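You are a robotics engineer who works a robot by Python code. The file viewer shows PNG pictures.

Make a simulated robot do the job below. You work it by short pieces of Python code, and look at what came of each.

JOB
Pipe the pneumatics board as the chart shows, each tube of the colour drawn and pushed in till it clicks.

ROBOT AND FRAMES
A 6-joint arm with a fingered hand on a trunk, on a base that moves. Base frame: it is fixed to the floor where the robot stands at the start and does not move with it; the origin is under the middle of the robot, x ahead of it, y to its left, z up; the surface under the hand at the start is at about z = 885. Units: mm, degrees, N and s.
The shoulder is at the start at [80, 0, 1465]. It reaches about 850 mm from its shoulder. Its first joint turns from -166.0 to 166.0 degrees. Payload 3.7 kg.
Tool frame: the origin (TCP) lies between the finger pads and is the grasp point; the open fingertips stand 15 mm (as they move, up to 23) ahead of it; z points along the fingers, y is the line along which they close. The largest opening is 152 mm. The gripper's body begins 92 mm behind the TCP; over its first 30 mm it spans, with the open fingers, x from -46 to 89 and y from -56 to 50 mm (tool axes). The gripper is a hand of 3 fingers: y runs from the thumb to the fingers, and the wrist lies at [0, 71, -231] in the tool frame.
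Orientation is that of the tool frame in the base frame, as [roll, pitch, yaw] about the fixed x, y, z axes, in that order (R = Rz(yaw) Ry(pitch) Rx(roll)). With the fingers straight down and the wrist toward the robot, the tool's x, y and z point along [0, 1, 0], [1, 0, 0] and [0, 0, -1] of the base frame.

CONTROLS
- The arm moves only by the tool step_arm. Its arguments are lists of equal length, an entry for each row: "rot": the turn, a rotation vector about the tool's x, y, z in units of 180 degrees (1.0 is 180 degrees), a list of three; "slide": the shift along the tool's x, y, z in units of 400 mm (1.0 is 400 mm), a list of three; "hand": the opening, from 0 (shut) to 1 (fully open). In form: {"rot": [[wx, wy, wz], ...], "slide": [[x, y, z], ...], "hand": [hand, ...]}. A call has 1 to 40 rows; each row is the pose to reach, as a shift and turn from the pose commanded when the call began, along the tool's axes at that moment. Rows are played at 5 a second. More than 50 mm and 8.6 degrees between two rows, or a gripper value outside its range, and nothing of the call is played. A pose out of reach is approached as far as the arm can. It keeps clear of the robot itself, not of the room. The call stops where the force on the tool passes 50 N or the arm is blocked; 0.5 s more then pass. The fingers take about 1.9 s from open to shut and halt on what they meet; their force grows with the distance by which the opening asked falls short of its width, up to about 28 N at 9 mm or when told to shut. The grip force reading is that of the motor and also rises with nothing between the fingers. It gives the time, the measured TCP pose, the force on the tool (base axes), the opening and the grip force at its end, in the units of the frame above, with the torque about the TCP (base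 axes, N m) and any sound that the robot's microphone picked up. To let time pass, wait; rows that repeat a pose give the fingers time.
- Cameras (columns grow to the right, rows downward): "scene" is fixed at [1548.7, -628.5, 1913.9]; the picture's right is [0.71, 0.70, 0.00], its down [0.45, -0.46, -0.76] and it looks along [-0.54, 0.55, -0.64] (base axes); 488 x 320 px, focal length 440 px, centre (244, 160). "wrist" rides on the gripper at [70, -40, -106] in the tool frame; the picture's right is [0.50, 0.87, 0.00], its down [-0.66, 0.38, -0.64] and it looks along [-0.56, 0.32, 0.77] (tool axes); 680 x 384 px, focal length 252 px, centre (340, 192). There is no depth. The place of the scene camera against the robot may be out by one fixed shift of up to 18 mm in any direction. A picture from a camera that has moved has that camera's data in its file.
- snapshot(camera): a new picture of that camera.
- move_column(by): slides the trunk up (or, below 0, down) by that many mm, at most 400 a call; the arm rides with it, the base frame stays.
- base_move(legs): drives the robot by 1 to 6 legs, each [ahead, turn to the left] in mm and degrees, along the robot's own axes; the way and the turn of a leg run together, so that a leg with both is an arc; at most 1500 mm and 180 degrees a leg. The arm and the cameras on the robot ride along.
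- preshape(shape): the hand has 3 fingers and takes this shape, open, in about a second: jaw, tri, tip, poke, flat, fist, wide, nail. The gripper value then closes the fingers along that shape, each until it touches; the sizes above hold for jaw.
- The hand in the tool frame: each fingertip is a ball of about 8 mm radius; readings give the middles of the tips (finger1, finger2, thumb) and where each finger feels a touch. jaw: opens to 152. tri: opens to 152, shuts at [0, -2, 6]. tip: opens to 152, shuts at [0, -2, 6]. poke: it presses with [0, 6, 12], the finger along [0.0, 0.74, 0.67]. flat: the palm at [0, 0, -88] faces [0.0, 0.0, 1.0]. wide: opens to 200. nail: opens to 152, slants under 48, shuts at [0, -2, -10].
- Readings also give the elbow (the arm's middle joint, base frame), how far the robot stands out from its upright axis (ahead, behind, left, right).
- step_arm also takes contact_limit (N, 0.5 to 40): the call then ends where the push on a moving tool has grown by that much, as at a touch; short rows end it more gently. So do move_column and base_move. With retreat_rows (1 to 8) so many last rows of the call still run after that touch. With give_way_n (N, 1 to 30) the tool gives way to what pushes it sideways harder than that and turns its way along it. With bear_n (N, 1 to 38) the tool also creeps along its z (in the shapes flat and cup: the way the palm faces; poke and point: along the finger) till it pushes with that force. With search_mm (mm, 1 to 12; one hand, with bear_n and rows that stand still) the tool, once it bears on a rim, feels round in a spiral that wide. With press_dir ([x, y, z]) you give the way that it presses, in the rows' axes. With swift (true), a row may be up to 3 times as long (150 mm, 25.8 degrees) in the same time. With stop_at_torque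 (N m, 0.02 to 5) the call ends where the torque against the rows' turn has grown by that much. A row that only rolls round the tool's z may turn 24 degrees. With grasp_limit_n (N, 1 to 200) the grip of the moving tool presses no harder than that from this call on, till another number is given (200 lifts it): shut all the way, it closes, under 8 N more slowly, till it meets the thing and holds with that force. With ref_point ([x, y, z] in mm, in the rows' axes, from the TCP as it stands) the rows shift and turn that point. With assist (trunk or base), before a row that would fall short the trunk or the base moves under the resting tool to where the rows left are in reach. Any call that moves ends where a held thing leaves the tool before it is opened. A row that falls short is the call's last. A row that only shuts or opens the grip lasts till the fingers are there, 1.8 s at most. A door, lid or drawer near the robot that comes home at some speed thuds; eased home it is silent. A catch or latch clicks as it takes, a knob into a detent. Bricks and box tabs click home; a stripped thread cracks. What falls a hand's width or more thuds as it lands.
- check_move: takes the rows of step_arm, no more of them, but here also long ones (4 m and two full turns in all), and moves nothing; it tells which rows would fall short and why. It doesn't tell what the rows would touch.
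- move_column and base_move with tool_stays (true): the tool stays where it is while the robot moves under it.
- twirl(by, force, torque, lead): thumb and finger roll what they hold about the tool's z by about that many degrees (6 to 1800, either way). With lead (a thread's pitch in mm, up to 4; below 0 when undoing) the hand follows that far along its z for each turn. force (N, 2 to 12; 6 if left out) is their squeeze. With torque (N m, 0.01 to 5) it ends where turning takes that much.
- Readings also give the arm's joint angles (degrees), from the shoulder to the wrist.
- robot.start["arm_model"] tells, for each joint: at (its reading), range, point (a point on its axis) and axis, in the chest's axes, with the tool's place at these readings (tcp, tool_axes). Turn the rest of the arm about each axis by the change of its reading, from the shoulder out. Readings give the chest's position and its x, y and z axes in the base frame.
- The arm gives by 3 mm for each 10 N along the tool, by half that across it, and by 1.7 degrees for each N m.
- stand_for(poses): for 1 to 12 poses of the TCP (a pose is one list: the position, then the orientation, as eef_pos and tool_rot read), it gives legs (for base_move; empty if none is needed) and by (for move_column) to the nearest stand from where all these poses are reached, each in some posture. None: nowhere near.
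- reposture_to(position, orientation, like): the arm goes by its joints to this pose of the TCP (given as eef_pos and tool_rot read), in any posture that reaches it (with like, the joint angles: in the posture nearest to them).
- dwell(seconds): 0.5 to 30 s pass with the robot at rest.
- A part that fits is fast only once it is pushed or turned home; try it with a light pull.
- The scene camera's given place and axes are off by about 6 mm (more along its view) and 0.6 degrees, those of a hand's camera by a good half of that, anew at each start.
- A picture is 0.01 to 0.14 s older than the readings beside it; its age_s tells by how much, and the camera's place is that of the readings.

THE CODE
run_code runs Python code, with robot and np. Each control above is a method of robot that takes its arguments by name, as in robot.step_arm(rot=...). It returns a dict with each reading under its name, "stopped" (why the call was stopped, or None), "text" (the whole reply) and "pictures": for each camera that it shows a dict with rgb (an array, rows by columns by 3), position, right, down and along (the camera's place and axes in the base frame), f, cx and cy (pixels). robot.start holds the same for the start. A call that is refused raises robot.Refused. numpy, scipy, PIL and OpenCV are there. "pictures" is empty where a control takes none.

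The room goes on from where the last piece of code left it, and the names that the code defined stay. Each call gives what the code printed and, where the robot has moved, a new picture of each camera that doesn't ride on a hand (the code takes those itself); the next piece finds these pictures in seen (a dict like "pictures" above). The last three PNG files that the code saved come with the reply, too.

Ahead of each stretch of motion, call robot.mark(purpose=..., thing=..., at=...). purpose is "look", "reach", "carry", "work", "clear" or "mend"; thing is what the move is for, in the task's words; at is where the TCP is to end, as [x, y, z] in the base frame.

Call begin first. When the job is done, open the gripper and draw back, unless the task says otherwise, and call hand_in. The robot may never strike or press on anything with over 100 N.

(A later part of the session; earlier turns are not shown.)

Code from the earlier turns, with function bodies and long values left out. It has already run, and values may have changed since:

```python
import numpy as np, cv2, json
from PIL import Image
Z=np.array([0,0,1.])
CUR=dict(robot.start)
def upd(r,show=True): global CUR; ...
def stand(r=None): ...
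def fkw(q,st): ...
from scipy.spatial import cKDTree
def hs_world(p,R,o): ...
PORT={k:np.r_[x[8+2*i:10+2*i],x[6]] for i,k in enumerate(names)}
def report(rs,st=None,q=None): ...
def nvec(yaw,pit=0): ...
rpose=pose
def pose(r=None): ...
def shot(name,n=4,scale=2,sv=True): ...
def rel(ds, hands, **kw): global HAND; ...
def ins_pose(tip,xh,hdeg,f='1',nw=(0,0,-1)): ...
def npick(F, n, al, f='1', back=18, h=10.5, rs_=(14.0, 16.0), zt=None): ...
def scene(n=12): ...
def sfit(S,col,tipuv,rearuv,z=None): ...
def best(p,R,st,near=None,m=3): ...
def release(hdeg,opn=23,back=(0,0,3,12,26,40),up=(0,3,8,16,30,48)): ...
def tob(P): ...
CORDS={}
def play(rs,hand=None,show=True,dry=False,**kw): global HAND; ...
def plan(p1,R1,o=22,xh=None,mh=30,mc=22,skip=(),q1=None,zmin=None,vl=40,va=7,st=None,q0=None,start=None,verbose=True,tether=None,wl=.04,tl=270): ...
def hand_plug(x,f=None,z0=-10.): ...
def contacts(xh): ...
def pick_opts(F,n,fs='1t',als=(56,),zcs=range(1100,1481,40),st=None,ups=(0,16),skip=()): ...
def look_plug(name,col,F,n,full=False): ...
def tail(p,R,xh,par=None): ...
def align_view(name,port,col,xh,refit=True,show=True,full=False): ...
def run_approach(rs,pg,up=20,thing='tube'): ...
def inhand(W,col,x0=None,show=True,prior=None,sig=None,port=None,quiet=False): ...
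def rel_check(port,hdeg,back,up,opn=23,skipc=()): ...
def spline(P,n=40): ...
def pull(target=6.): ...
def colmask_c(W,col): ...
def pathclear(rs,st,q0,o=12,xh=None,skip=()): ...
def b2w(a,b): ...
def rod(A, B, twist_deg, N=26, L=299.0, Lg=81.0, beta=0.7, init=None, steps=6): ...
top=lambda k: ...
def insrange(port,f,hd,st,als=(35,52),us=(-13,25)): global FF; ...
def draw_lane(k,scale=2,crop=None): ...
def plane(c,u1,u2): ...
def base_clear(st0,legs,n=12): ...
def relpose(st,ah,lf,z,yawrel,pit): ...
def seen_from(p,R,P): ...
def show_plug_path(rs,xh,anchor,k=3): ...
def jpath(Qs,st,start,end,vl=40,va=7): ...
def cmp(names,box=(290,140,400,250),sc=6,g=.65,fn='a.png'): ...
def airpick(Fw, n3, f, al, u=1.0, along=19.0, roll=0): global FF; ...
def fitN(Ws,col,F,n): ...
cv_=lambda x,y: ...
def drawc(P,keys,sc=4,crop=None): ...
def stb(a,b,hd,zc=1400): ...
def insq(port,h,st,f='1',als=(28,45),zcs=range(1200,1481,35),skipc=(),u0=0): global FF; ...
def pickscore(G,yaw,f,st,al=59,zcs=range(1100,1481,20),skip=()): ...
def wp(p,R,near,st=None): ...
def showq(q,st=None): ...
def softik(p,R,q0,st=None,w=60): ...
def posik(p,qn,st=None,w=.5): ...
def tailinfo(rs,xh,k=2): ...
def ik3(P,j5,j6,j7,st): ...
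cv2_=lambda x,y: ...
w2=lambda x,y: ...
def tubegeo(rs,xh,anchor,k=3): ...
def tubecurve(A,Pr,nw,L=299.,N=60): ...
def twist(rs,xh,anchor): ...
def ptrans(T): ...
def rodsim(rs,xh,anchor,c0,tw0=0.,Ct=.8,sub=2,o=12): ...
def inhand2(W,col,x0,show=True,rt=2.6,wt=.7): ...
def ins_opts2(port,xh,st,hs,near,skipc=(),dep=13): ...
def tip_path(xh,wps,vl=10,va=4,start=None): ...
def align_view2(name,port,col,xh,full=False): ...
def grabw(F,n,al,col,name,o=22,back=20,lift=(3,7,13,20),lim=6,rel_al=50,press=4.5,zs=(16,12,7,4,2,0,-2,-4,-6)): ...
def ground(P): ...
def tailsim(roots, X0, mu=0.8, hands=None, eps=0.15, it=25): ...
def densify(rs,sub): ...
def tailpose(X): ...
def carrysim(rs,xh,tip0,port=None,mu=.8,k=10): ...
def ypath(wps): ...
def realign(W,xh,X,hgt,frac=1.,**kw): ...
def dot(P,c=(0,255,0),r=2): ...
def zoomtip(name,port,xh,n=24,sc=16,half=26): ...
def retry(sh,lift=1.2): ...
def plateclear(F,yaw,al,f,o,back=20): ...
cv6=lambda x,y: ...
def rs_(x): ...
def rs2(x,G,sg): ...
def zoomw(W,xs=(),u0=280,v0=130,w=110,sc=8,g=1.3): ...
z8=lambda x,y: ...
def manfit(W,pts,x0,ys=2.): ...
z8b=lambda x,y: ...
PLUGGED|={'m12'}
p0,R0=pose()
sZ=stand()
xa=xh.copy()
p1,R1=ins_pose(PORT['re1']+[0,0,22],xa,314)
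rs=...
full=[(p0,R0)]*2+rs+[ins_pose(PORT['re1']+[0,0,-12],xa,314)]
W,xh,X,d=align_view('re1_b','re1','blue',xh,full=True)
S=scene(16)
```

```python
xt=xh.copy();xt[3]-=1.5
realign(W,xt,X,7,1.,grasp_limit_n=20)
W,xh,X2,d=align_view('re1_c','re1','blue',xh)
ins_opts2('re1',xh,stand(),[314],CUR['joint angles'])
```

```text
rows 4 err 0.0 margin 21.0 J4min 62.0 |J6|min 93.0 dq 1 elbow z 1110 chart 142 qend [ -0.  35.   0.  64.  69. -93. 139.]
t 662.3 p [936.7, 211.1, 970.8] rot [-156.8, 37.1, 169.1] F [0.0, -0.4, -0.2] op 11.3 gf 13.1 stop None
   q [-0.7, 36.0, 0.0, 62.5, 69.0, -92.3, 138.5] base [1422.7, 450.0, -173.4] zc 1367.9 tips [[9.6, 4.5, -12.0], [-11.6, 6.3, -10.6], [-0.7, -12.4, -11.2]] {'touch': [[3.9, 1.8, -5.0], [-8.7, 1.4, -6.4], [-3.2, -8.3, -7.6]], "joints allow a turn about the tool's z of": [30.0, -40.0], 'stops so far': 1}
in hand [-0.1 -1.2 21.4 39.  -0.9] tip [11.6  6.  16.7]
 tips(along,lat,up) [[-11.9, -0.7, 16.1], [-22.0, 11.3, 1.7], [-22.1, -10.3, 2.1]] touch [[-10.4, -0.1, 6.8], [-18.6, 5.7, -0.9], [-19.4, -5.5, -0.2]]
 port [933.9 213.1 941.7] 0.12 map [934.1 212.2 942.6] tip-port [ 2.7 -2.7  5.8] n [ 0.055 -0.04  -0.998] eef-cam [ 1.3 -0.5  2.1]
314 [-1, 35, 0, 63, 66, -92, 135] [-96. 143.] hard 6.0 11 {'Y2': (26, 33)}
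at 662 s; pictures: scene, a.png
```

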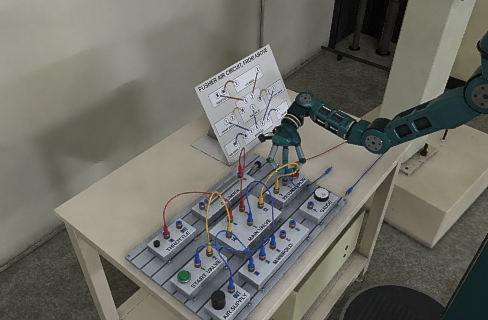

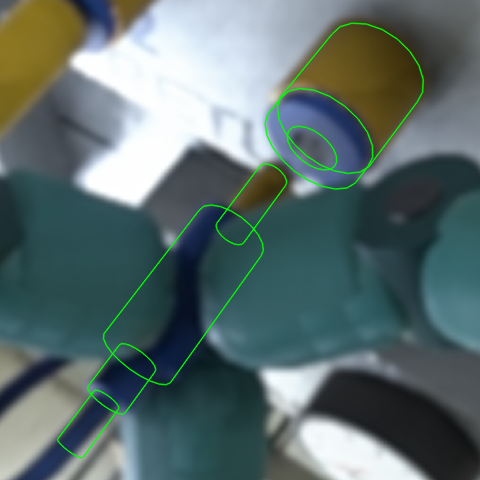

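```python
xt=xh.copy();xt[3]-=1.5
realign(W,xt,X2,4.5,1.)
W,xh,X2,d=align_view('re1_d','re1','blue',xh)
```

```text
rows 3 err 0.0 margin 22.0 J4min 66.0 |J6|min 93.0 dq 2 elbow z 1104 chart 143 qend [ -1.  34.   0.  69.  65. -93. 140.]
t 663.5 p [933.6, 212.4, 969.6] rot [-159.9, 32.3, 167.3] F [0.8, 0.6, -0.1] op 11.2 gf 14.7 stop None
   q [-1.6, 34.4, 0.0, 68.7, 65.0, -92.3, 139.5] base [1422.7, 450.0, -173.4] zc 1367.9 tips [[9.6, 4.5, -12.0], [-11.6, 6.3, -10.6], [-0.7, -12.4, -11.2]] {'touch': [[4.8, 2.2, -5.2], [-8.6, 1.4, -6.8], [-2.9, -8.1, -8.0]], "joints allow a turn about the tool's z of": [30.0, -60.0], 'stops so far': 1}
in hand [ 0.  -0.9 21.4 39.1 -0.6] tip [11.7  6.4 16.5]
 tips(along,lat,up) [[-11.8, -0.8, 15.8], [-21.9, 11.2, 1.3], [-22.1, -10.4, 1.8]] touch [[-9.9, -0.4, 7.4], [-18.8, 5.5, -0.9], [-19.5, -5.6, -0.0]]
 port [934.3 212.6 942.1] 0.32 map [934.1 212.2 942.6] tip-port [-0.8  1.1  5.3] n [-0.014  0.025 -1.   ] eef-cam [-0.2 -0.9  1. ]
at 664 s; pictures: scene, a.png
```

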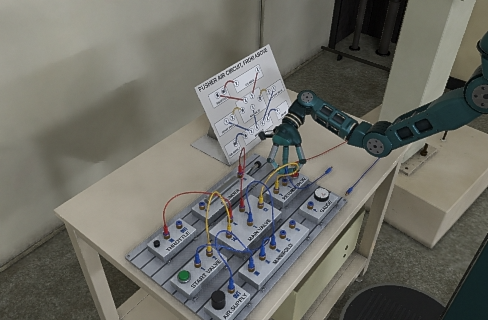

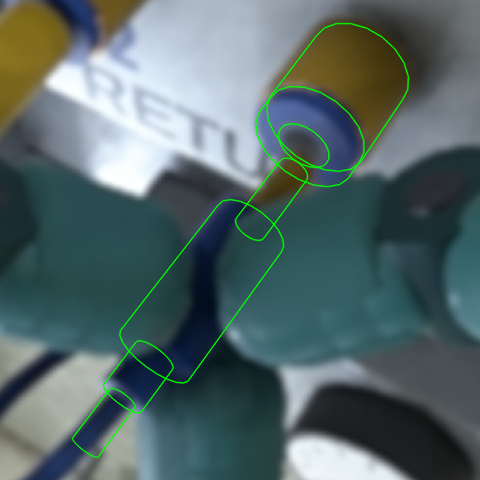

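```python
def feel_and_push(d,port,maxf=22,extra=12.):
    robot.mark(purpose='work',thing='tube end into port '+port,at=(pose()[0]-[d[0],d[1],d[2]+12]).tolist())
    zc_=lambda:(pose()[0][2]+rpose(CUR)[0][2])/2
    z0=zc_();zs=np.arange(2.,d[2]+12,2.)
    r=rel([[-d[0],-d[1],-z] for z in zs],[0]*len(zs),contact_limit=5,grasp_limit_n=20)
    depth=z0-zc_()-d[2];print('  depth',round(depth,1))
    if depth<2.5 and not r.get('heard'): print('  NOT IN');return False
    if 'snap' not in str(r.get('heard')):
        tot=12-depth+extra;zs=list(np.arange(2,tot,2.))+[tot]
        r=rel([[0,0,-z] for z in zs],[0]*len(zs),contact_limit=maxf)
    print('  depth',round(z0-zc_()-d[2],1),'heard',r.get('heard'),r['moment'])
    return 'snap' in str(r.get('heard'))
ok=feel_and_push(np.array([-.2,.9,5.3]),'re1',extra=9.5)
if ok: print(pull())
```

```text
t 665.8 p [934.0, 213.9, 957.2] rot [-159.9, 32.3, 167.2] F [-0.3, -0.1, 0.7] op 10.9 gf 20.0 stop stopped in row 8: the force on the tool changed by as much as was asked; the commanded pose now lies on the row's line, as far along as the tool got
   q [-1.7, 34.2, 0.0, 66.4, 64.9, -91.2, 137.3] base [1422.7, 450.0, -173.4] zc 1367.8 tips [[9.6, 4.5, -12.0], [-11.6, 6.3, -10.6], [-0.7, -12.4, -11.2]] {'touch': [[4.3, 1.2, -4.6], [-9.3, 0.3, -7.1], [-3.0, -8.2, -8.0]], "joints allow a turn about the tool's z of": [30.0, -50.0], 'stops so far': 1, 'stopped in row 8': "the force on the tool changed by as much as was asked; the commanded pose now lies on the row's line, as far along as the tool got"}
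  depth 6.6
t 667.9 p [933.3, 211.6, 950.4] rot [-159.4, 32.1, 167.4] F [1.2, 0.1, 16.6] op 11.5 gf 19.8 stop None
   q [-1.6, 34.6, 0.0, 63.8, 65.2, -90.3, 135.0] base [1422.7, 450.0, -173.4] zc 1368.1 tips [[8.0, 5.0, -11.6], [-12.3, 7.7, -12.6], [-0.1, -13.5, -12.0]] {'touch': [[4.0, 0.5, -4.7], [-9.0, 1.4, -6.4], [-2.8, -7.3, -7.7]], "joints allow a turn about the tool's z of": [30.0, -40.0], 'heard': 'snap', 'stops so far': 1}
  depth 13.4 heard snap [0.02, 0.04, 0.0]
t 669.0 p [933.9, 212.0, 952.0] rot [-159.8, 32.3, 167.1] F [-0.9, 2.6, -3.9] op 11.0 gf 20.3 stop None
   q [-1.7, 34.1, 0.0, 65.5, 64.8, -90.7, 136.3] base [1422.6, 450.0, -173.5] zc 1368.0 tips [[8.0, 4.8, -9.9], [-13.0, 7.4, -10.9], [0.5, -12.7, -10.3]] {'touch': [[4.2, 2.0, -4.4], [-9.6, 1.2, -8.1], [-2.3, -8.7, -8.1]], "joints allow a turn about the tool's z of": [30.0, -50.0], 'stops so far': 1}
t 670.3 p [933.9, 211.8, 952.1] rot [-159.8, 32.3, 167.1] F [0.3, 1.5, -7.5] op 10.9 gf 19.6 stop None
   q [-1.7, 34.1, 0.0, 65.5, 64.8, -90.8, 136.4] base [1422.7, 450.0, -173.4] zc 1368.1 tips [[8.0, 4.8, -9.9], [-13.0, 7.4, -10.9], [0.5, -12.7, -10.3]] {'mean force': [0.16, 1.68, -6.56], 'touch': [[3.7, 1.8, -3.9], [-9.1, 1.0, -6.8], [-2.6, -7.3, -7.9]], "joints allow a turn about the tool's z of": [30.0, -50.0], 'stops so far': 1}
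  pull holds 6.56 N
True
at 670 s; pictures: scene
```

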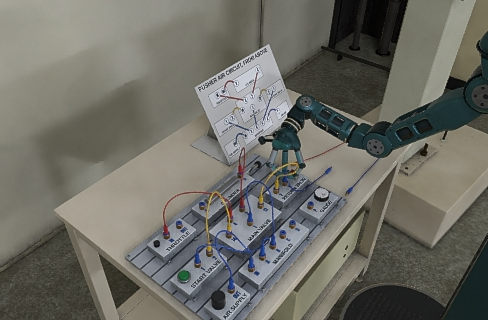

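```python
bk,up=(0,0,4,14,28,42,54),(0,3,9,18,31,48,70)
m_=rel_check('re1',314,bk,up,opn=22)
p0,R0=pose();X,r_=hs_world(p0,R0,22);Bc=np.array([928,265,940.]);print('button',(np.hypot(np.maximum(np.hypot(*(X[:,:2]-Bc[:2]).T)-17,0),np.maximum(X[:,2]-940,0))-r_).min())
if m_>2:
    r=release(314,22,bk,up);PLUGGED|={'re1'}
    W=shot('re1_h',8,sv=False);Image.fromarray(cv2.resize(W['rgb'],None,fx=2,fy=2,interpolation=cv2.INTER_CUBIC)).save('a.png')
    S=scene(16);Image.fromarray(cv2.resize(S['rgb'][60:260,160:440],None,fx=4,fy=4,interpolation=cv2.INTER_CUBIC)).save('b.png')
```

```text
[(0, 0, 5, 11, 24, 2), (0, 3, 5, 11, 24, 2), (4, 9, 7, 11, 29, 2), (14, 18, 15, 11, 40, 2), (28, 31, 30, 11, 56, 2), (42, 48, 49, 10, 70, 5), (54, 70, 73, 10, 76, 5)]
rows 7 err 0.0 margin 17.0 J4min 65.0 |J6|min 91.0 dq 2 elbow z 1103 chart 138 qend [  4.  42.   0.  65.  66. -98. 141.]
button 4.529216056225781
t 672.4 p [896.3, 252.8, 1023.0] rot [-159.8, 32.3, 167.1] F [0.3, 0.2, -0.3] op 21.5 gf 0.1 stop None
   q [3.2, 42.8, 0.0, 64.4, 66.4, -98.2, 141.3] base [1422.7, 450.0, -173.4] zc 1368.7 tips [[15.8, 9.2, -10.9], [-17.4, 9.9, -10.1], [-0.2, -18.9, -9.9]] {"joints allow a turn about the tool's z of": [30.0, -40.0], 'stops so far': 1}
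at 672 s; pictures: scene, a.png, b.png
```

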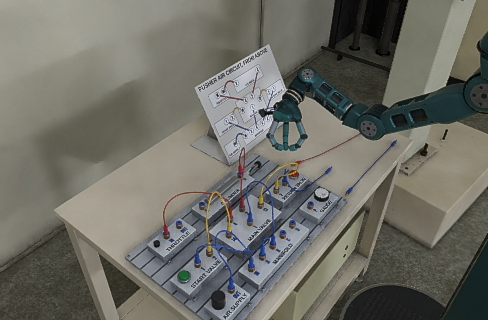

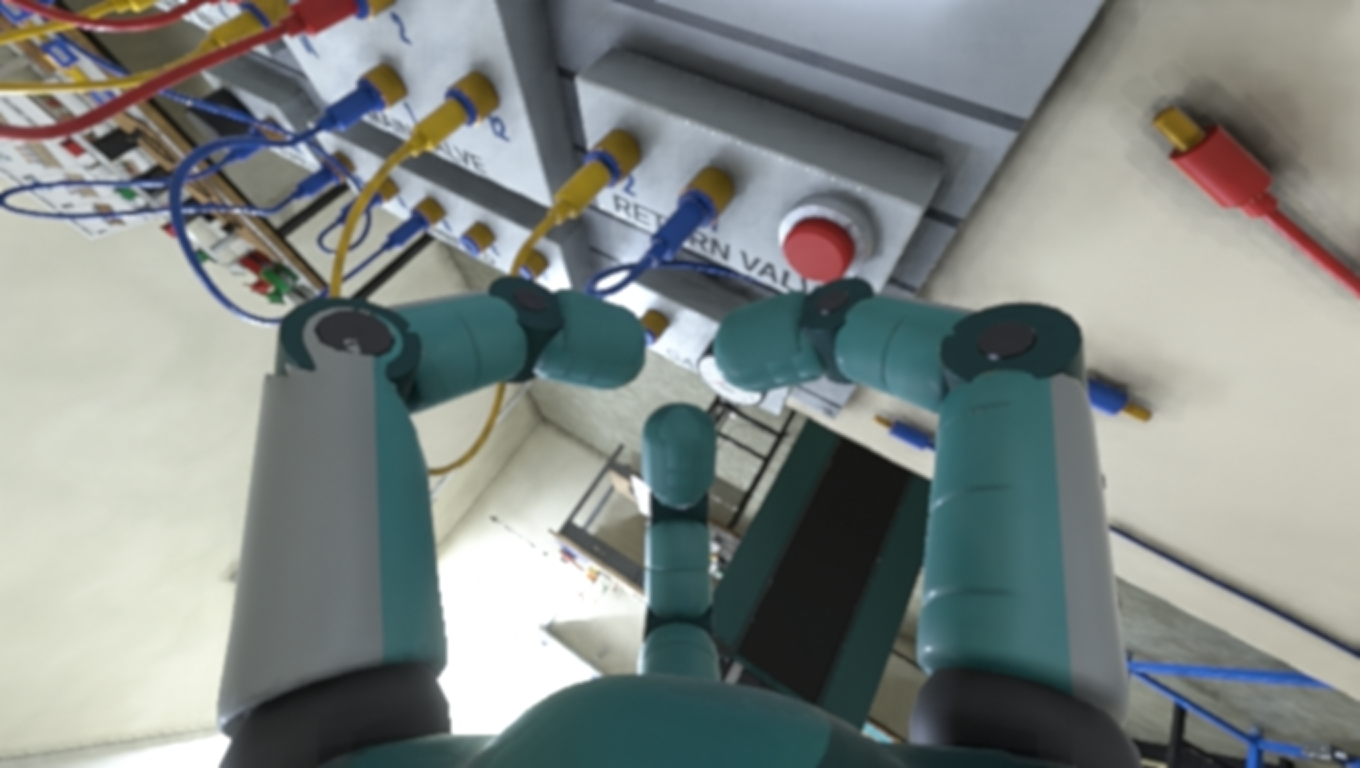

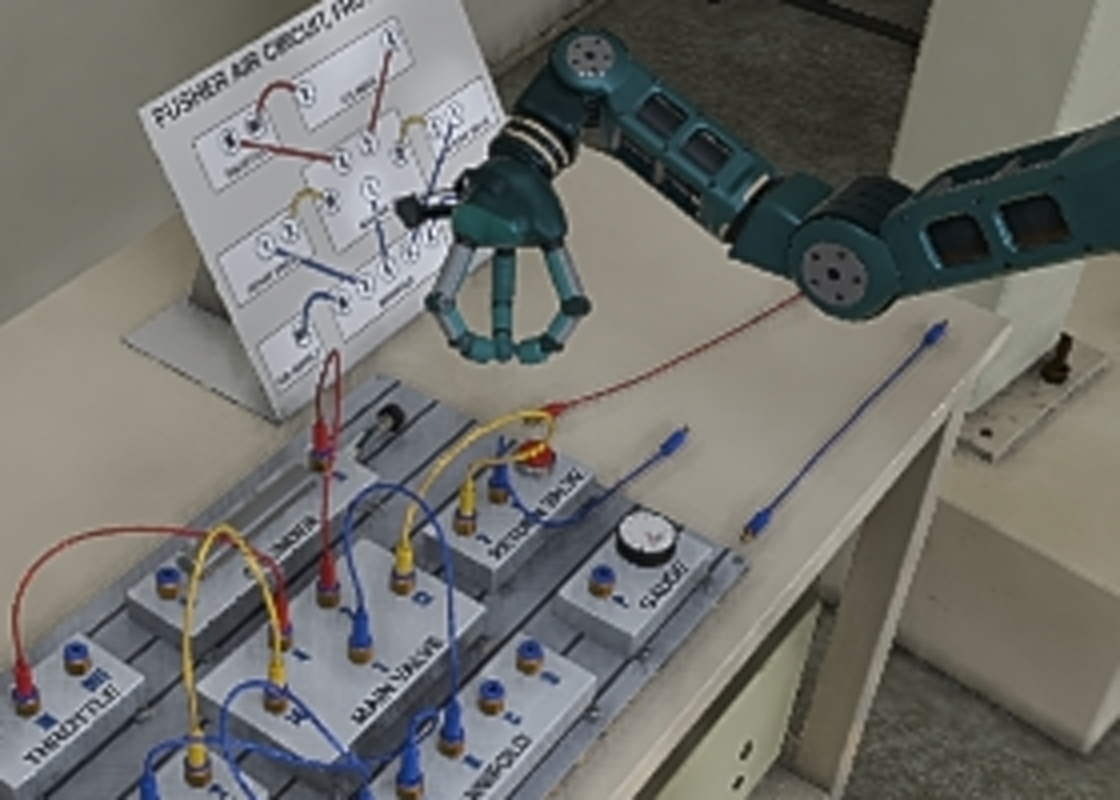

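```python
x=sfit(S,'blue',cv2_(689,425),cv2_(663,452));print(x)
x5=fitN([W,S],'blue',np.r_[x[:2],889.5],nvec(x[2]));print(x5.round(1));G=x5[:3]-nvec(x5[3],x5[4])*19.5;print(G,tob(G))
CORDS['B5']=spline(np.array([PORT['re1']+[0,0,31],[942,206,992],[965,205,975],[980,235,935],[984,300,908],x5[:3]-nvec(x5[3],x5[4])*31]))
F=np.r_[x5[:2],889.3];n=nvec(x5[3]);pick_opts(F,n,'1',als=(59,),zcs=range(1250,1411,40),skip=('B5',))
Image.fromarray(np.vstack([cv2.resize(drawc(S,['B5'],6,(255,150,345,215)),(680,490)),drawc(W,['B5'],1)])).save('b.png')
```

```text
[973.68449131 417.95552797  95.01425238]
[975.7 413.8 891.   90.    2.5]
[975.67804667 394.35339544 890.10259718] [ 40.63815749 382.06822559]
1 59 1250 [-15, 16, 0, 122, -20, -108, 151] fing -0.0 body 35.0 arm 41.0 cord 98.0
1 59 1290 [-15, 12, 0, 118, -19, -100, 154] fing -0.0 body 35.0 arm 77.0 cord 98.0
1 59 1330 [-15, 9, 0, 112, -19, -91, 157] fing -0.0 body 35.0 arm 107.0 cord 98.0
1 59 1370 [-15, 7, 0, 106, -19, -83, 160] fing -0.0 body 35.0 arm 117.0 cord 98.0
1 59 1410 [-15, 6, 0, 99, -19, -75, 162] fing -0.0 body 35.0 arm 126.0 cord 98.0
at 672 s; pictures: a.png, b.png
```

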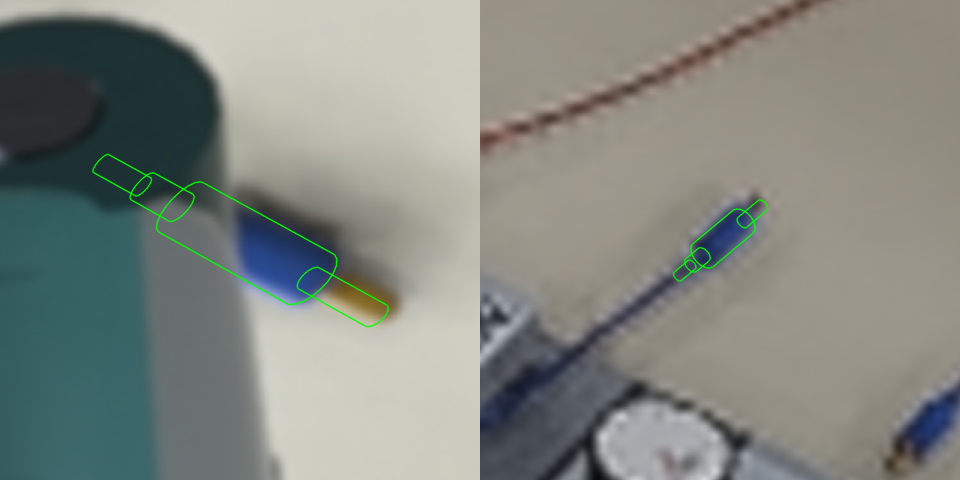

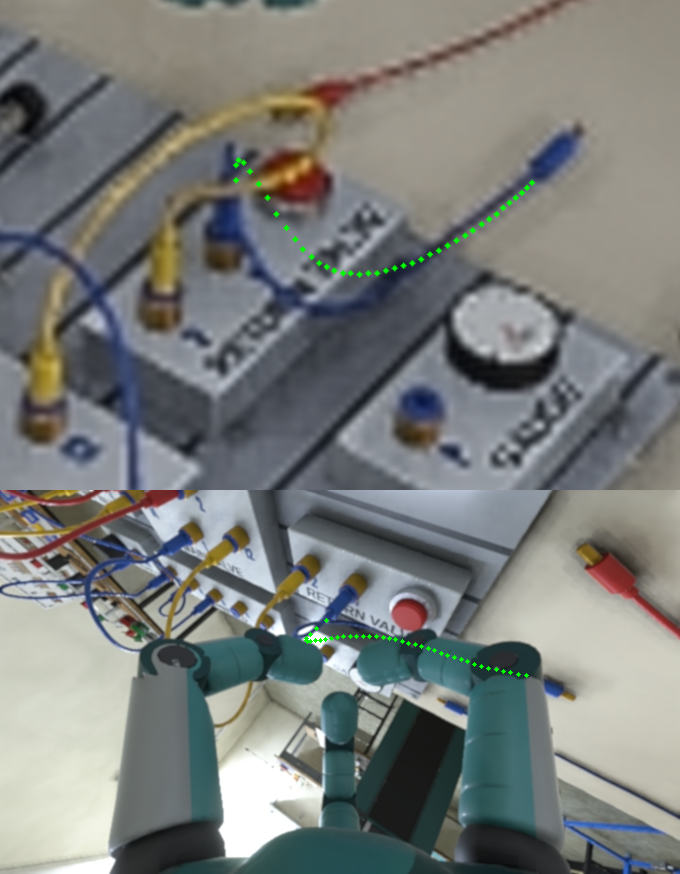

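```python
F=np.array([975,416,889.3]);n=nvec(93)
pg,Rg=npick(F,n,59,'1',rs_=(14,14),back=19.7)
q0=np.array(CUR['joint angles'],float);q1=best(pg+[0,0,22],Rg,stand(),near=q0)
rs=plan(pg+[0,0,22],Rg,q1=q1,mh=32,mc=30,vl=40,va=8);Q=pathclear(rs,stand(),q0,22);assert report(rs)
run_approach(rs,pg,22,'free end of the blue tube')
W,F,n=look_plug('B5t','blue',F,n,full=True)
```

```text
cost 2.8 q1 [-15.   7.   0. 111. -17. -87. 155.] rows 12
 p [[895, 246, 1024], [899, 261, 1000], [900, 282, 982], [901, 307, 970], [906, 332, 962], [916, 357, 955], [931, 378, 947], [951, 395, 934], [976, 407, 911]]
 hard [71, 61, 53, 47, 41, 43, 44, 48, 55, 53, 40, 21] cord [66, 60, 59, 64, 73, 82, 75, 66, 56, 45, 34, 24] tether 0
 hard [67, 57, 52, 44, 42, 45, 46, 51, 57, 47, 30, 22]
 cord [64, 61, 62, 69, 79, 81, 74, 65, 54, 39, 29, 24]
 J4 68.0 111.0 J6 -100.0 -87.0 J7 143.0 155.0 err 0.0 rows 12
rows 12 err 0.0 margin 15.0 J4min 68.0 |J6|min 87.0 dq 9 elbow z 1035 chart 145 qend [-15.   7.   0. 111. -17. -87. 155.]
rows 12 err 0.0 margin 15.0 J4min 68.0 |J6|min 87.0 dq 9 elbow z 1035 chart 145 qend [-15.   7.   0. 111. -17. -87. 155.]
t 675.1 p [974.4, 406.2, 912.0] rot [163.5, -26.7, 127.1] F [1.0, -0.4, 0.3] op 21.2 gf 0.0 stop None
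   q [-15.6, 7.8, 0.0, 110.3, -17.0, -87.3, 155.2] base [1422.7, 450.0, -173.4] zc 1368.7 tips [[15.7, 8.7, -9.7], [-17.4, 9.9, -10.1], [-0.2, -18.9, -9.9]] {"joints allow a turn about the tool's z of": [10.0, -50.0], 'stops so far': 1}
 plug [976.2 414.7  95.4]
tips (along,left,up) [[2.3, 1.2, 40.0], [-22.6, -15.4, 25.9], [-20.8, 18.1, 26.1]]
at 675 s; pictures: scene, a.png
```

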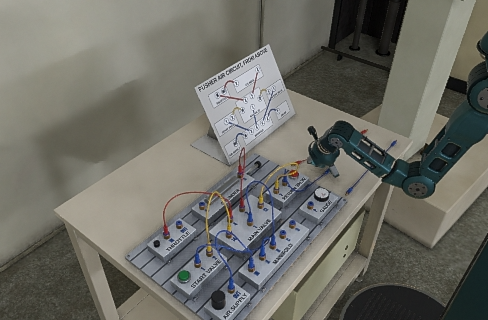

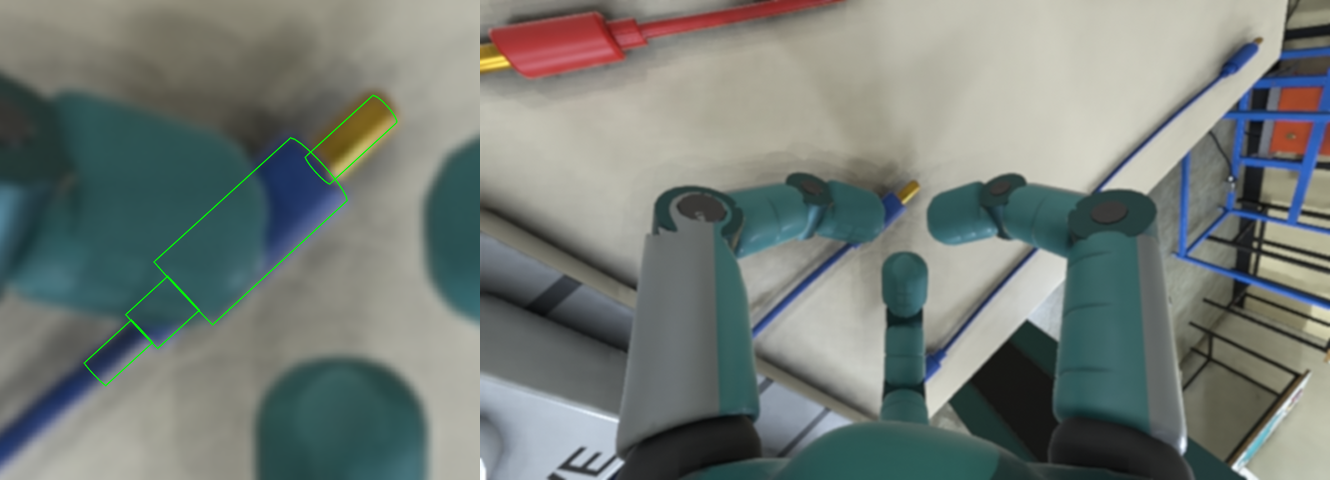

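```python
F=F+np.cross(Z,n)*1.3
xh=grabw(F,n,59,'blue','B5h',back=19.5)
```

```text
rows 9 err 0.0 margin 17.0 J4min 107.0 |J6|min 81.0 dq 1 elbow z 1032 chart 224 qend [-15.   5.   0. 107. -16. -81. 155.]
tips (along,left,up) [[2.0, 1.6, 19.5], [-21.2, -14.3, 6.5], [-21.7, 17.7, 5.6]]
touch [None, [-35.0, -34.9, -4.5], None]
  stopped in row 8:  [-0.6, -1.2, 0.2] [-1.35672005 -0.19893016  1.95034204]
t 678.4 p [974.5, 405.4, 891.5] rot [163.3, -26.4, 129.3] F [0.8, 0.3, 9.9] op 12.8 gf 6.1 stop None
   q [-15.3, 6.3, 0.0, 107.2, -15.5, -82.5, 154.5] base [1422.7, 450.0, -173.4] zc 1369.1 tips [[10.3, 5.2, -12.1], [-12.6, 7.4, -10.2], [-0.4, -14.7, -10.0]] {'mean force': [2.61, -0.17, 9.33], 'touch': [[4.1, 2.6, -5.0], [-35.5, 16.3, -7.6], [-6.0, -9.0, -4.8]], "joints allow a turn about the tool's z of": [10.0, -60.0], 'stops so far': 1}
tips (along,left,up) [[-5.4, 1.6, 16.8], [-20.6, -11.8, 5.6], [-20.9, 13.5, 5.2]]
touch [[-7.6, 0.7, 7.3], [-32.6, -30.9, -4.4], [-19.9, 5.7, -0.3]]
t 679.7 p [974.5, 406.0, 907.3] rot [163.4, -26.5, 129.0] F [1.1, -0.4, -0.1] op 12.0 gf 4.2 stop None
   q [-15.4, 6.9, 0.0, 110.2, -15.8, -85.8, 153.6] base [1422.6, 450.0, -173.4] zc 1368.7 tips [[11.2, 7.1, -10.4], [-12.6, 7.4, -10.2], [-0.4, -14.7, -10.0]] {'touch': [[6.1, 3.8, -3.2], [-9.9, -0.1, -4.1], [-5.2, -8.9, -5.0]], "joints allow a turn about the tool's z of": [10.0, -60.0], 'stops so far': 1}
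in hand [-0.3 -3.2 20.  53.6 -0.1] tip [14.8  8.1 11.6]
 tips(along,lat,up) [[-3.9, 0.9, 15.6], [-20.3, 13.0, 3.3], [-20.5, -12.2, 2.8]] touch [[-4.6, 0.6, 6.2], [-17.8, 5.2, -2.5], [-18.6, -4.8, -1.9]]
at 680 s; pictures: scene, a.png
```

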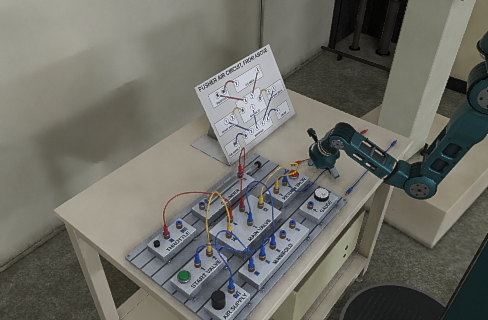

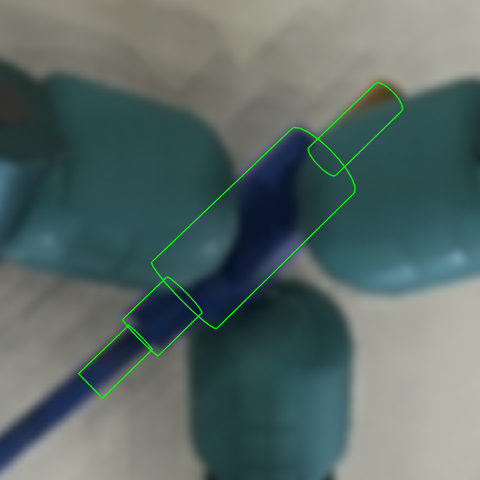

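```python
st=stand();q0=np.array(CUR['joint angles'],float)
for al in (40,48):
    xa=xh.copy();xa[3]=al;xa[2]=21;xa[1]=-2;print(al)
    for zc in (1420,): ins_opts2('mC',xa,st[:3]+(zc,),range(215,256,8),[-55,10,0,90,-50,-60,-90],skipc=('B5',))
```

```text
40
215 [-69, 10, 0, 90, -65, -83, -68] [-87. -76.] hard 8.0 11 {'B3': (17, 15)}
223 [-66, 7, 0, 95, -62, -74, -73] [-78. -82.] hard 8.0 11 {'B3': (20, 19)}
231 [-63, 4, 0, 99, -57, -65, -80] [-70. -89.] hard 8.0 11 {'B3': (24, 23)}
239 [-59, 2, 0, 101, -51, -55, -88] [-62. -97.] hard 8.0 11 {'B3': (28, 28)}
247 [-54, 0, 0, 103, -41, -47, -100] [ -54. -107.] hard 6.0 11 {'Y2': (40, 24)}
255 [-49, 0, 0, 104, -26, -40, -115] [ -49. -121.] hard -0.0 12 {'B3': (37, 26), 'Y2': (28, 10)}
48
215 [-70, 8, 0, 88, -73, -80, -57] [-83. -66.] hard 3.0 11 {'B3': (18, 17)}
223 [-68, 4, 0, 93, -70, -70, -62] [-73. -71.] hard 3.0 11 {'B3': (22, 21)}
231 [-64, 1, 0, 97, -66, -59, -67] [-63. -77.] hard 3.0 11 {'B3': (26, 25)}
239 [-59, -2, 0, 99, -60, -48, -74] [-53. -85.] hard 3.0 11 {'B3': (30, 29)}
247 [-54, -3, 0, 101, -50, -37, -86] [-44. -97.] hard 3.0 11 {}
255 [-48, -3, 0, 101, -32, -28, -105] [ -37. -114.] hard -1.0 12 {'Y2': (37, 16)}
at 680 s; pictures: none, as the robot has not moved
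```

```python
xa=xh.copy();xa[3]=45;xa[2]=21;xa[1]=-2
ZC=1420;sZ=st[:3]+(ZC,);dz=ZC-st[3];p0,R0=pose();p0=p0+[0,0,dz];HH=228
p1,R1=ins_pose(PORT['mC']+[0,0,24],xa,HH);q1=best(p1,R1,sZ,near=[-63,4,0,99,-57,-65,-80]);showq(q1,sZ)
Qs=[q0]
for P_,j5,j6,j7 in (((965,375,1020),-15,-93,120),((965,320,1070),-15,-92,55),((1000,260,1095),-25,-88,-15),((1062,185,1075),-42,-80,-58),((1082,105,1025),-56,-72,-76)):
    Qs.append(ik3(P_,j5,j6,j7,sZ));showq(Qs[-1],sZ)
rs=jpath(Qs+[q1],sZ,(p0,R0),(p1,R1),30,8);Q=pathclear(rs,sZ,q0,12,xh,skip=('B5',));report(rs,sZ);tubegeo(rs,xa,'re1')
Fh,nh=hand_plug(xh);pn,Rn=pose()
c0=spline(np.array([PORT['re1']+[0,0,31],[942,206,995],[970,205,980],[985,240,940],[984,305,918],pn+Rn@(Fh-31*nh)]))
pre=[(p0-[0,0,z],R0) for z in (dz,dz*.5,0)]
o1=rodsim(pre+rs,xa,'re1',c0,sub=1)
print([round(o[1]) for o in o1[::2]],round(o1[-1][1]));print([round(o[2]/1000) for o in o1[::2]]);print(o1[-1][0][::2].round().tolist())
KD=cKDTree(CORDS['Y2']);print([round(KD.query(o[0])[0].min()) for o in o1[::2]])
```

```text
[-65, 4, 0, 104, -61, -69, -78] [1071.   42.  988.] [-0.47 -0.53 -0.71]
[-24, 5, 0, 122, -15, -93, 120] [ 965.  375. 1020.] [-0.41  0.6  -0.68]
[-31, -8, 0, 134, -15, -92, 55] [ 965.  320. 1070.] [-0.94  0.18 -0.3 ]
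[-32, -15, 0, 141, -25, -88, -15] [1000.  260. 1095.] [-0.86 -0.47 -0.22]
[-48, -15, 0, 139, -42, -80, -58] [1062.  185. 1075.] [-0.56 -0.69 -0.47]
[-62, -7, 0, 122, -56, -72, -76] [1082.  105. 1025.] [-0.47 -0.6  -0.65]
 hard [70, 68, 70, 74, 79, 84, 88, 91, 94, 91, 87, 84, 81, 80, 81, 83, 86, 89, 92, 96, 100, 103, 102, 101, 102, 102, 104, 105, 107, 110, 112, 108, 101, 93, 73, 55, 43, 29, 24]
 cord [114, 107, 99, 93, 88, 86, 85, 80, 67, 54, 45, 41, 41, 47, 55, 65, 76, 81, 78, 74, 71, 67, 64, 61, 54, 45, 38, 37, 40, 45, 50, 46, 40, 39, 35, 45, 45, 30, 23]
 J4 104.0 141.0 J6 -93.0 -68.0 J7 -78.0 150.0 err 0.0 rows 39
rows 39 err 0.0 margin 6.0 J4min 104.0 |J6|min 68.0 dq 8 elbow z 1077 chart 246 qend [-65.   4.   0. 104. -61. -68. -78.]
  rear [978, 382, 969] exit yaw 279 el 13 dist 176 anchor(z,-d,e) [-124, 112, -69] bend 23
  rear [984, 367, 1004] exit yaw 300 el 3 dist 166 anchor(z,-d,e) [-86, 70, -120] bend 48
  rear [978, 358, 1032] exit yaw 321 el -7 dist 163 anchor(z,-d,e) [-50, 35, -141] bend 67
  rear [980, 350, 1047] exit yaw 343 el -15 dist 163 anchor(z,-d,e) [-16, -7, -148] bend 88
  rear [986, 338, 1057] exit yaw 6 el -18 dist 159 anchor(z,-d,e) [24, -43, -133] bend 110
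  rear [989, 320, 1071] exit yaw 29 el -17 dist 155 anchor(z,-d,e) [61, -50, -107] bend 126
  rear [995, 305, 1087] exit yaw 50 el -11 dist 159 anchor(z,-d,e) [90, -44, -88] bend 135
  rear [1004, 291, 1097] exit yaw 67 el 1 dist 162 anchor(z,-d,e) [109, -34, -70] bend 139
  rear [1013, 270, 1097] exit yaw 81 el 17 dist 158 anchor(z,-d,e) [116, -13, -54] bend 135
  rear [1034, 234, 1095] exit yaw 93 el 33 dist 159 anchor(z,-d,e) [111, 28, -63] bend 117
  rear [1060, 199, 1091] exit yaw 103 el 51 dist 173 anchor(z,-d,e) [98, 49, -101] bend 103
  rear [1077, 147, 1067] exit yaw 110 el 70 dist 182 anchor(z,-d,e) [59, 41, -149] bend 95
  rear [1077, 69, 1024] exit yaw 105 el 86 dist 209 anchor(z,-d,e) [-5, -4, -202] bend 90
  rear [1071, 43, 1010] exit yaw 237 el 90 dist 221 anchor(z,-d,e) [-27, -21, -215] bend 89
[41, 48, 48, 54, 64, 73, 79, 85, 92, 103, 116, 132, 152, 168, 180, 202, 211, 256, 284, 298, 294] 292
[7, 9, 8, 6, 5, 4, 4, 6, 8, 9, 11, 12, 13, 13, 13, 11, 12, 9, 8, 8, 9]
[[934.0, 212.0, 974.0], [939.0, 207.0, 1002.0], [952.0, 194.0, 1026.0], [971.0, 178.0, 1043.0], [992.0, 161.0, 1054.0], [1014.0, 142.0, 1063.0], [1034.0, 121.0, 1068.0], [1051.0, 97.0, 1067.0], [1063.0, 71.0, 1058.0], [1070.0, 50.0, 1038.0], [1071.0, 43.0, 1009.0]]
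[47, 43, 37, 34, 33, 35, 37, 39, 41, 42, 43, 46, 47, 47, 47, 47, 47, 47, 47, 30, 12]
at 680 s; pictures: none, as the robot has not moved
```

```python
robot.mark(purpose='carry',thing='blue tube end to manifold port C',at=p1.tolist())
r=rel([[0,0,4],[0,0,10]],[0,0],grasp_limit_n=13)
r=upd(robot.move_column(by=float(dz-10)));assert r['stopped'] is None and r['opening']>9.
r=play(rs[:-2],0)
W=shot('mC_0',12,sv=False);xh=inhand(W,'blue',xa,show=False);contacts(xh)
Image.fromarray(np.hstack([cv2.resize(zoomw(W,[xh],u0=285,v0=120,w=115),(640,640)),cv2.resize(W['rgb'],(1133,640),interpolation=cv2.INTER_CUBIC)])).save('a.png')
S=scene(8);Image.fromarray(cv2.resize(S['rgb'][100:280,180:400],None,fx=5,fy=5,interpolation=cv2.INTER_CUBIC)).save('b.png')
```

```text
t 680.6 p [974.7, 406.6, 915.8] rot [163.5, -26.4, 129.0] F [0.5, -0.6, -0.4] op 11.3 gf 8.7 stop None
   q [-15.5, 7.5, 0.0, 111.6, -15.8, -87.7, 153.1] base [1422.7, 450.0, -173.4] zc 1368.7 tips [[8.0, 5.1, -12.3], [-12.6, 7.4, -10.2], [-0.4, -14.7, -10.0]] {'touch': [[3.0, 2.4, -5.0], [-10.0, -0.3, -4.2], [-5.2, -8.6, -3.6]], "joints allow a turn about the tool's z of": [10.0, -50.0], 'stops so far': 1}
t 681.7 p [974.4, 406.6, 957.9] rot [163.4, -26.5, 129.0] F [0.6, 0.1, 0.3] op 11.4 gf 8.7 stop None
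   q [-15.5, 7.7, 0.0, 111.8, -15.8, -88.1, 153.0] base [1422.7, 450.0, -173.4] zc 1408.1 tips [[10.1, 5.8, -11.0], [-11.4, 7.2, -11.1], [-0.3, -13.8, -11.1]] {'touch': [[5.4, 2.7, -3.4], [-10.4, 0.3, -5.2], [-4.1, -8.5, -5.6]], 'stops so far': 1}
rows 37 err 0.0 margin 4.0 J4min 114.0 |J6|min 71.0 dq 8 elbow z 1065 chart 246 qend [-64.  -0.   0. 114. -59. -71. -80.]
t 689.8 p [1078.0, 67.4, 1002.1] rot [-155.3, 41.1, 84.9] F [-1.0, 1.1, -0.2] op 9.7 gf 9.2 stop None
   q [-64.3, 0.0, 0.0, 113.0, -58.8, -70.5, -80.0] base [1422.7, 450.0, -173.4] zc 1408.4 tips [[4.0, 2.5, -15.3], [-11.9, 7.5, -10.3], [-1.2, -13.7, -9.8]] {'touch': [[-1.0, -0.9, -9.9], [-9.1, -0.4, -5.7], [-4.3, -8.6, -5.8]], "joints allow a turn about the tool's z of": [80.0, -60.0], 'stops so far': 1}
in hand [ 0.  -3.  19.5 53.7  1.3] tip [14.   9.  11.1]
 tips(along,lat,up) [[-13.2, -0.0, 14.2], [-19.1, 12.4, 3.5], [-20.4, -11.3, 2.3]] touch [[-14.9, -0.4, 6.3], [-17.7, 4.1, -1.1], [-18.0, -5.4, -1.0]]
at 690 s; pictures: scene, a.png, b.png
```

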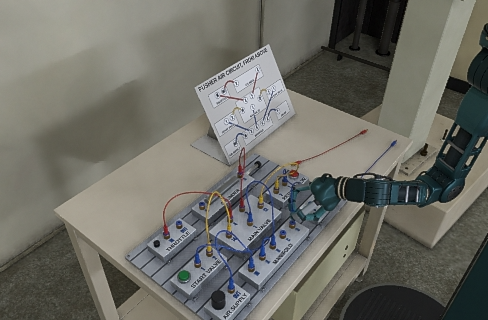

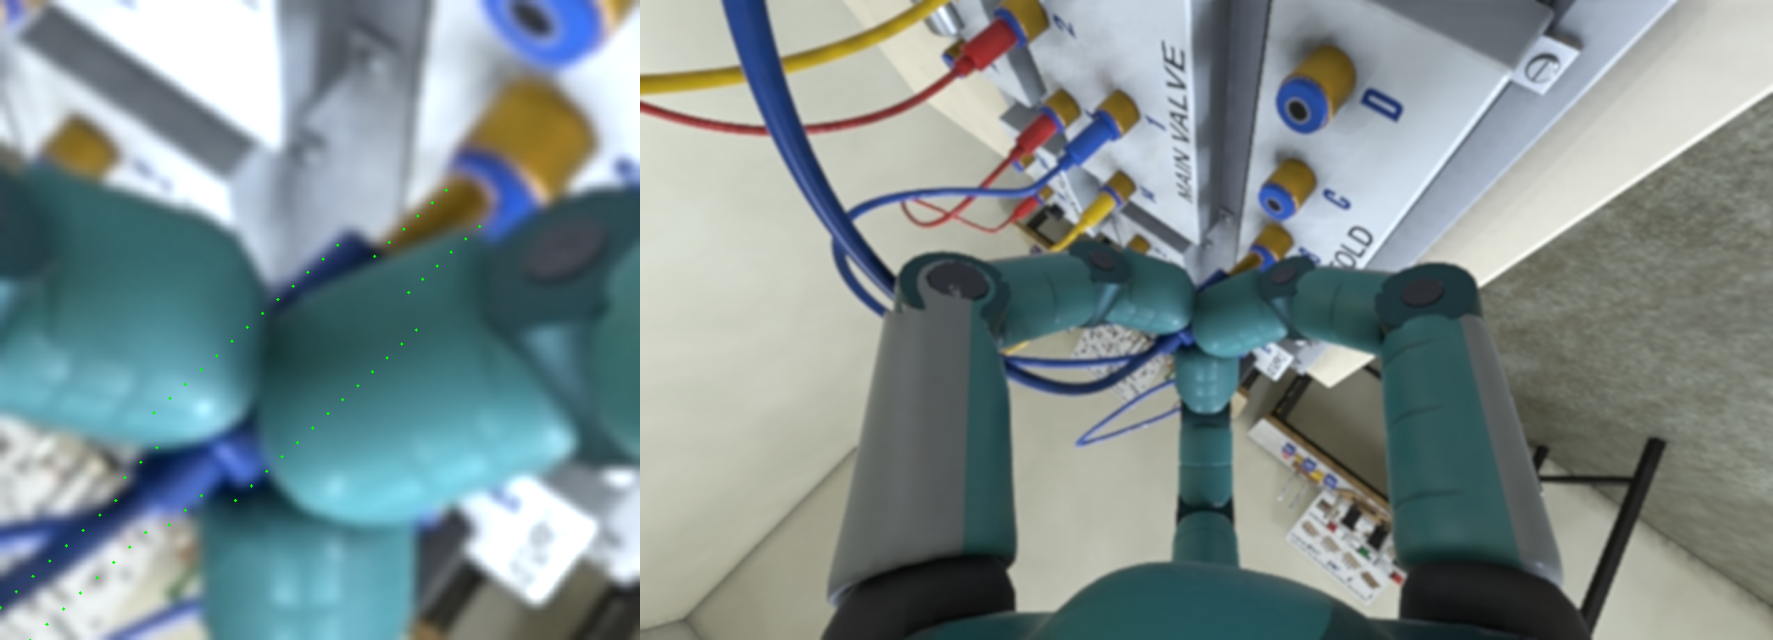

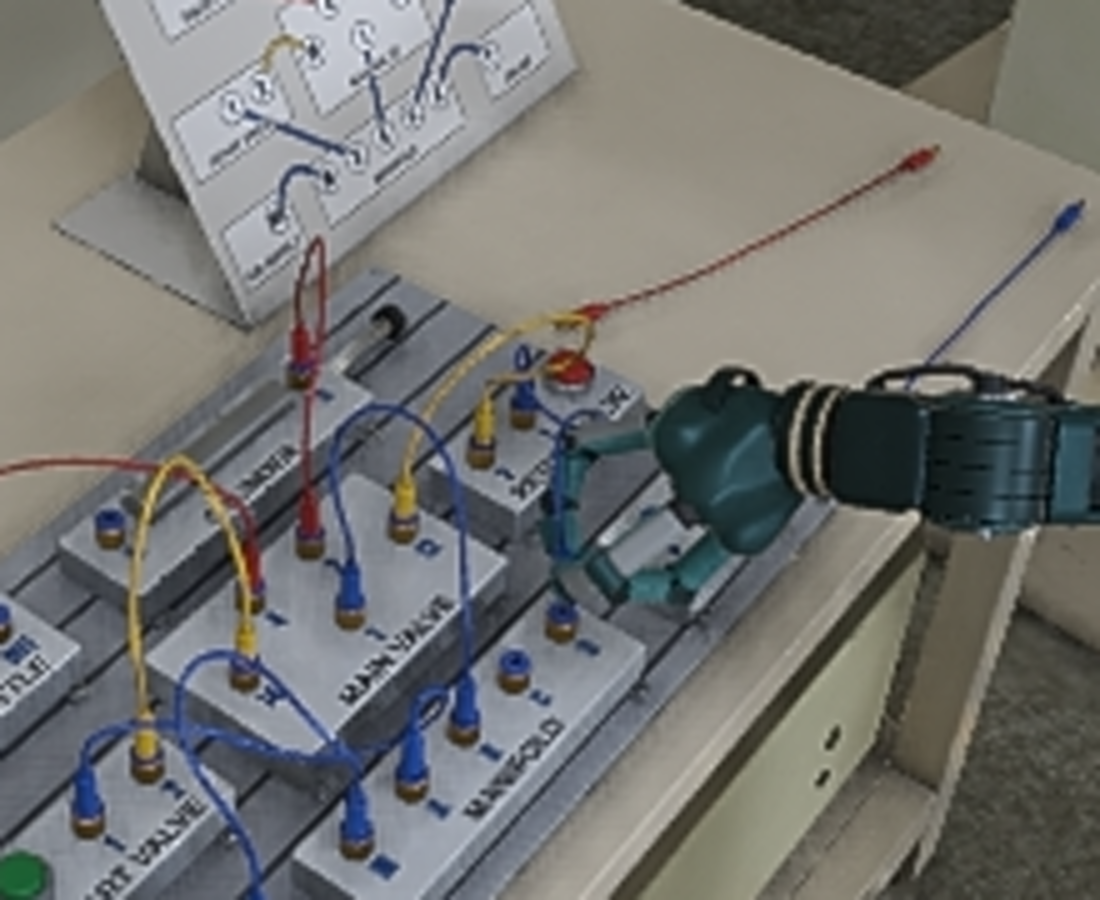

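```python
S=scene(48)
Image.fromarray(np.clip(cv2.resize(S['rgb'][158:222,262:326].astype(np.float32),None,fx=14,fy=14,interpolation=cv2.INTER_LANCZOS4)*1.25,0,255).astype(np.uint8)).save('a.png')
print(r['ft_force'],r['moment'])
```

```text
[-1.0, 1.1, -0.2] [-0.03, 0.0, 0.07]
at 690 s; pictures: a.png
```

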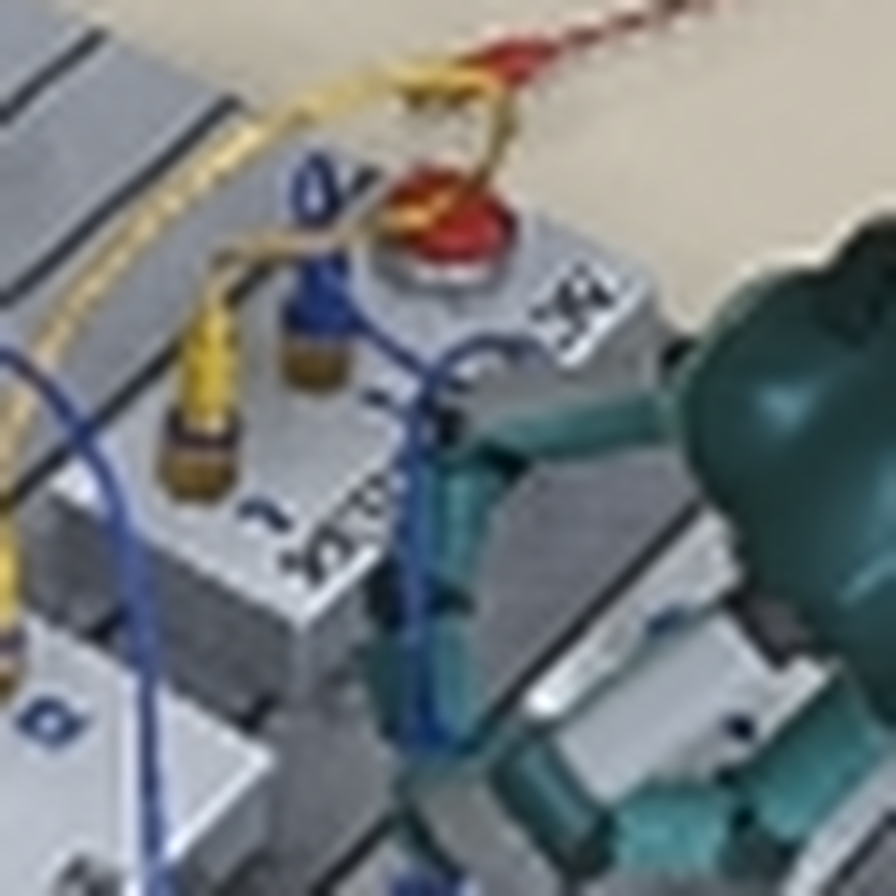

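```python
xh=np.array([0,-2.8,20.3,55,.5]);p1,R1=ins_pose(PORT['mC']+[0,0,20],xh,HH)
rs=tip_path(xh,[(p1,R1)],10,4);pathclear(rs,stand(),CUR['joint angles'],8,xh,skip=('B5',))
r=play(rs,0,grasp_limit_n=18)
W,xh,X,d=align_view('mC_a','mC','blue',xh,full=True)
ins_opts2('mC',xh,stand(),[HH],CUR['joint angles'],skipc=('B5',))
```

```text
hard [39, 31, 25, 21, 19]
 cord [45, 39, 32, 28, 26]
 J4 102.0 112.0 J6 -69.0 -62.0 J7 -78.0 -63.0 err 0.0 rows 5
rows 5 err 0.0 margin 35.0 J4min 102.0 |J6|min 62.0 dq 5 elbow z 1067 chart 370 qend [-66.  -0.   0. 102. -72. -62. -63.]
t 691.1 p [1068.1, 40.5, 984.2] rot [-144.0, 44.6, 93.6] F [-0.2, -0.1, -0.6] op 6.8 gf 12.5 stop None
   q [-66.1, 0.8, 0.0, 101.2, -72.0, -62.3, -63.7] base [1422.7, 450.0, -173.4] zc 1408.7 tips [[2.9, 2.2, -15.3], [-11.9, 7.5, -10.3], [-1.2, -13.7, -9.8]] {'touch': [None, [-9.5, 1.1, -5.4], [-3.0, -7.9, -6.0]], "joints allow a turn about the tool's z of": [280.0, -70.0], 'stops so far': 1}
in hand [ 0.1 -4.3 19.9 65.2 -1.7] tip [17.8  9.3  7.3]
 tips(along,lat,up) [[-12.5, 0.6, 13.6], [-19.9, 12.4, 4.8], [-20.3, -11.3, 3.8]] touch [None, [-18.7, 5.7, -0.1], [-17.6, -5.3, 0.9]]
 port [1072.5   42.1  943.3] 0.16 map [1071.    42.7  942.6] tip-port [-0.1  4.2 20.9] n [ 0.09   0.158 -0.983] eef-cam [-1.4 -1.  -0.6]
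228 [-68, -1, 0, 88, -89, -61, -35] [-61. -46.] hard -13.0 13 {'B3': (30, 29)}
at 691 s; pictures: scene, a.png
```

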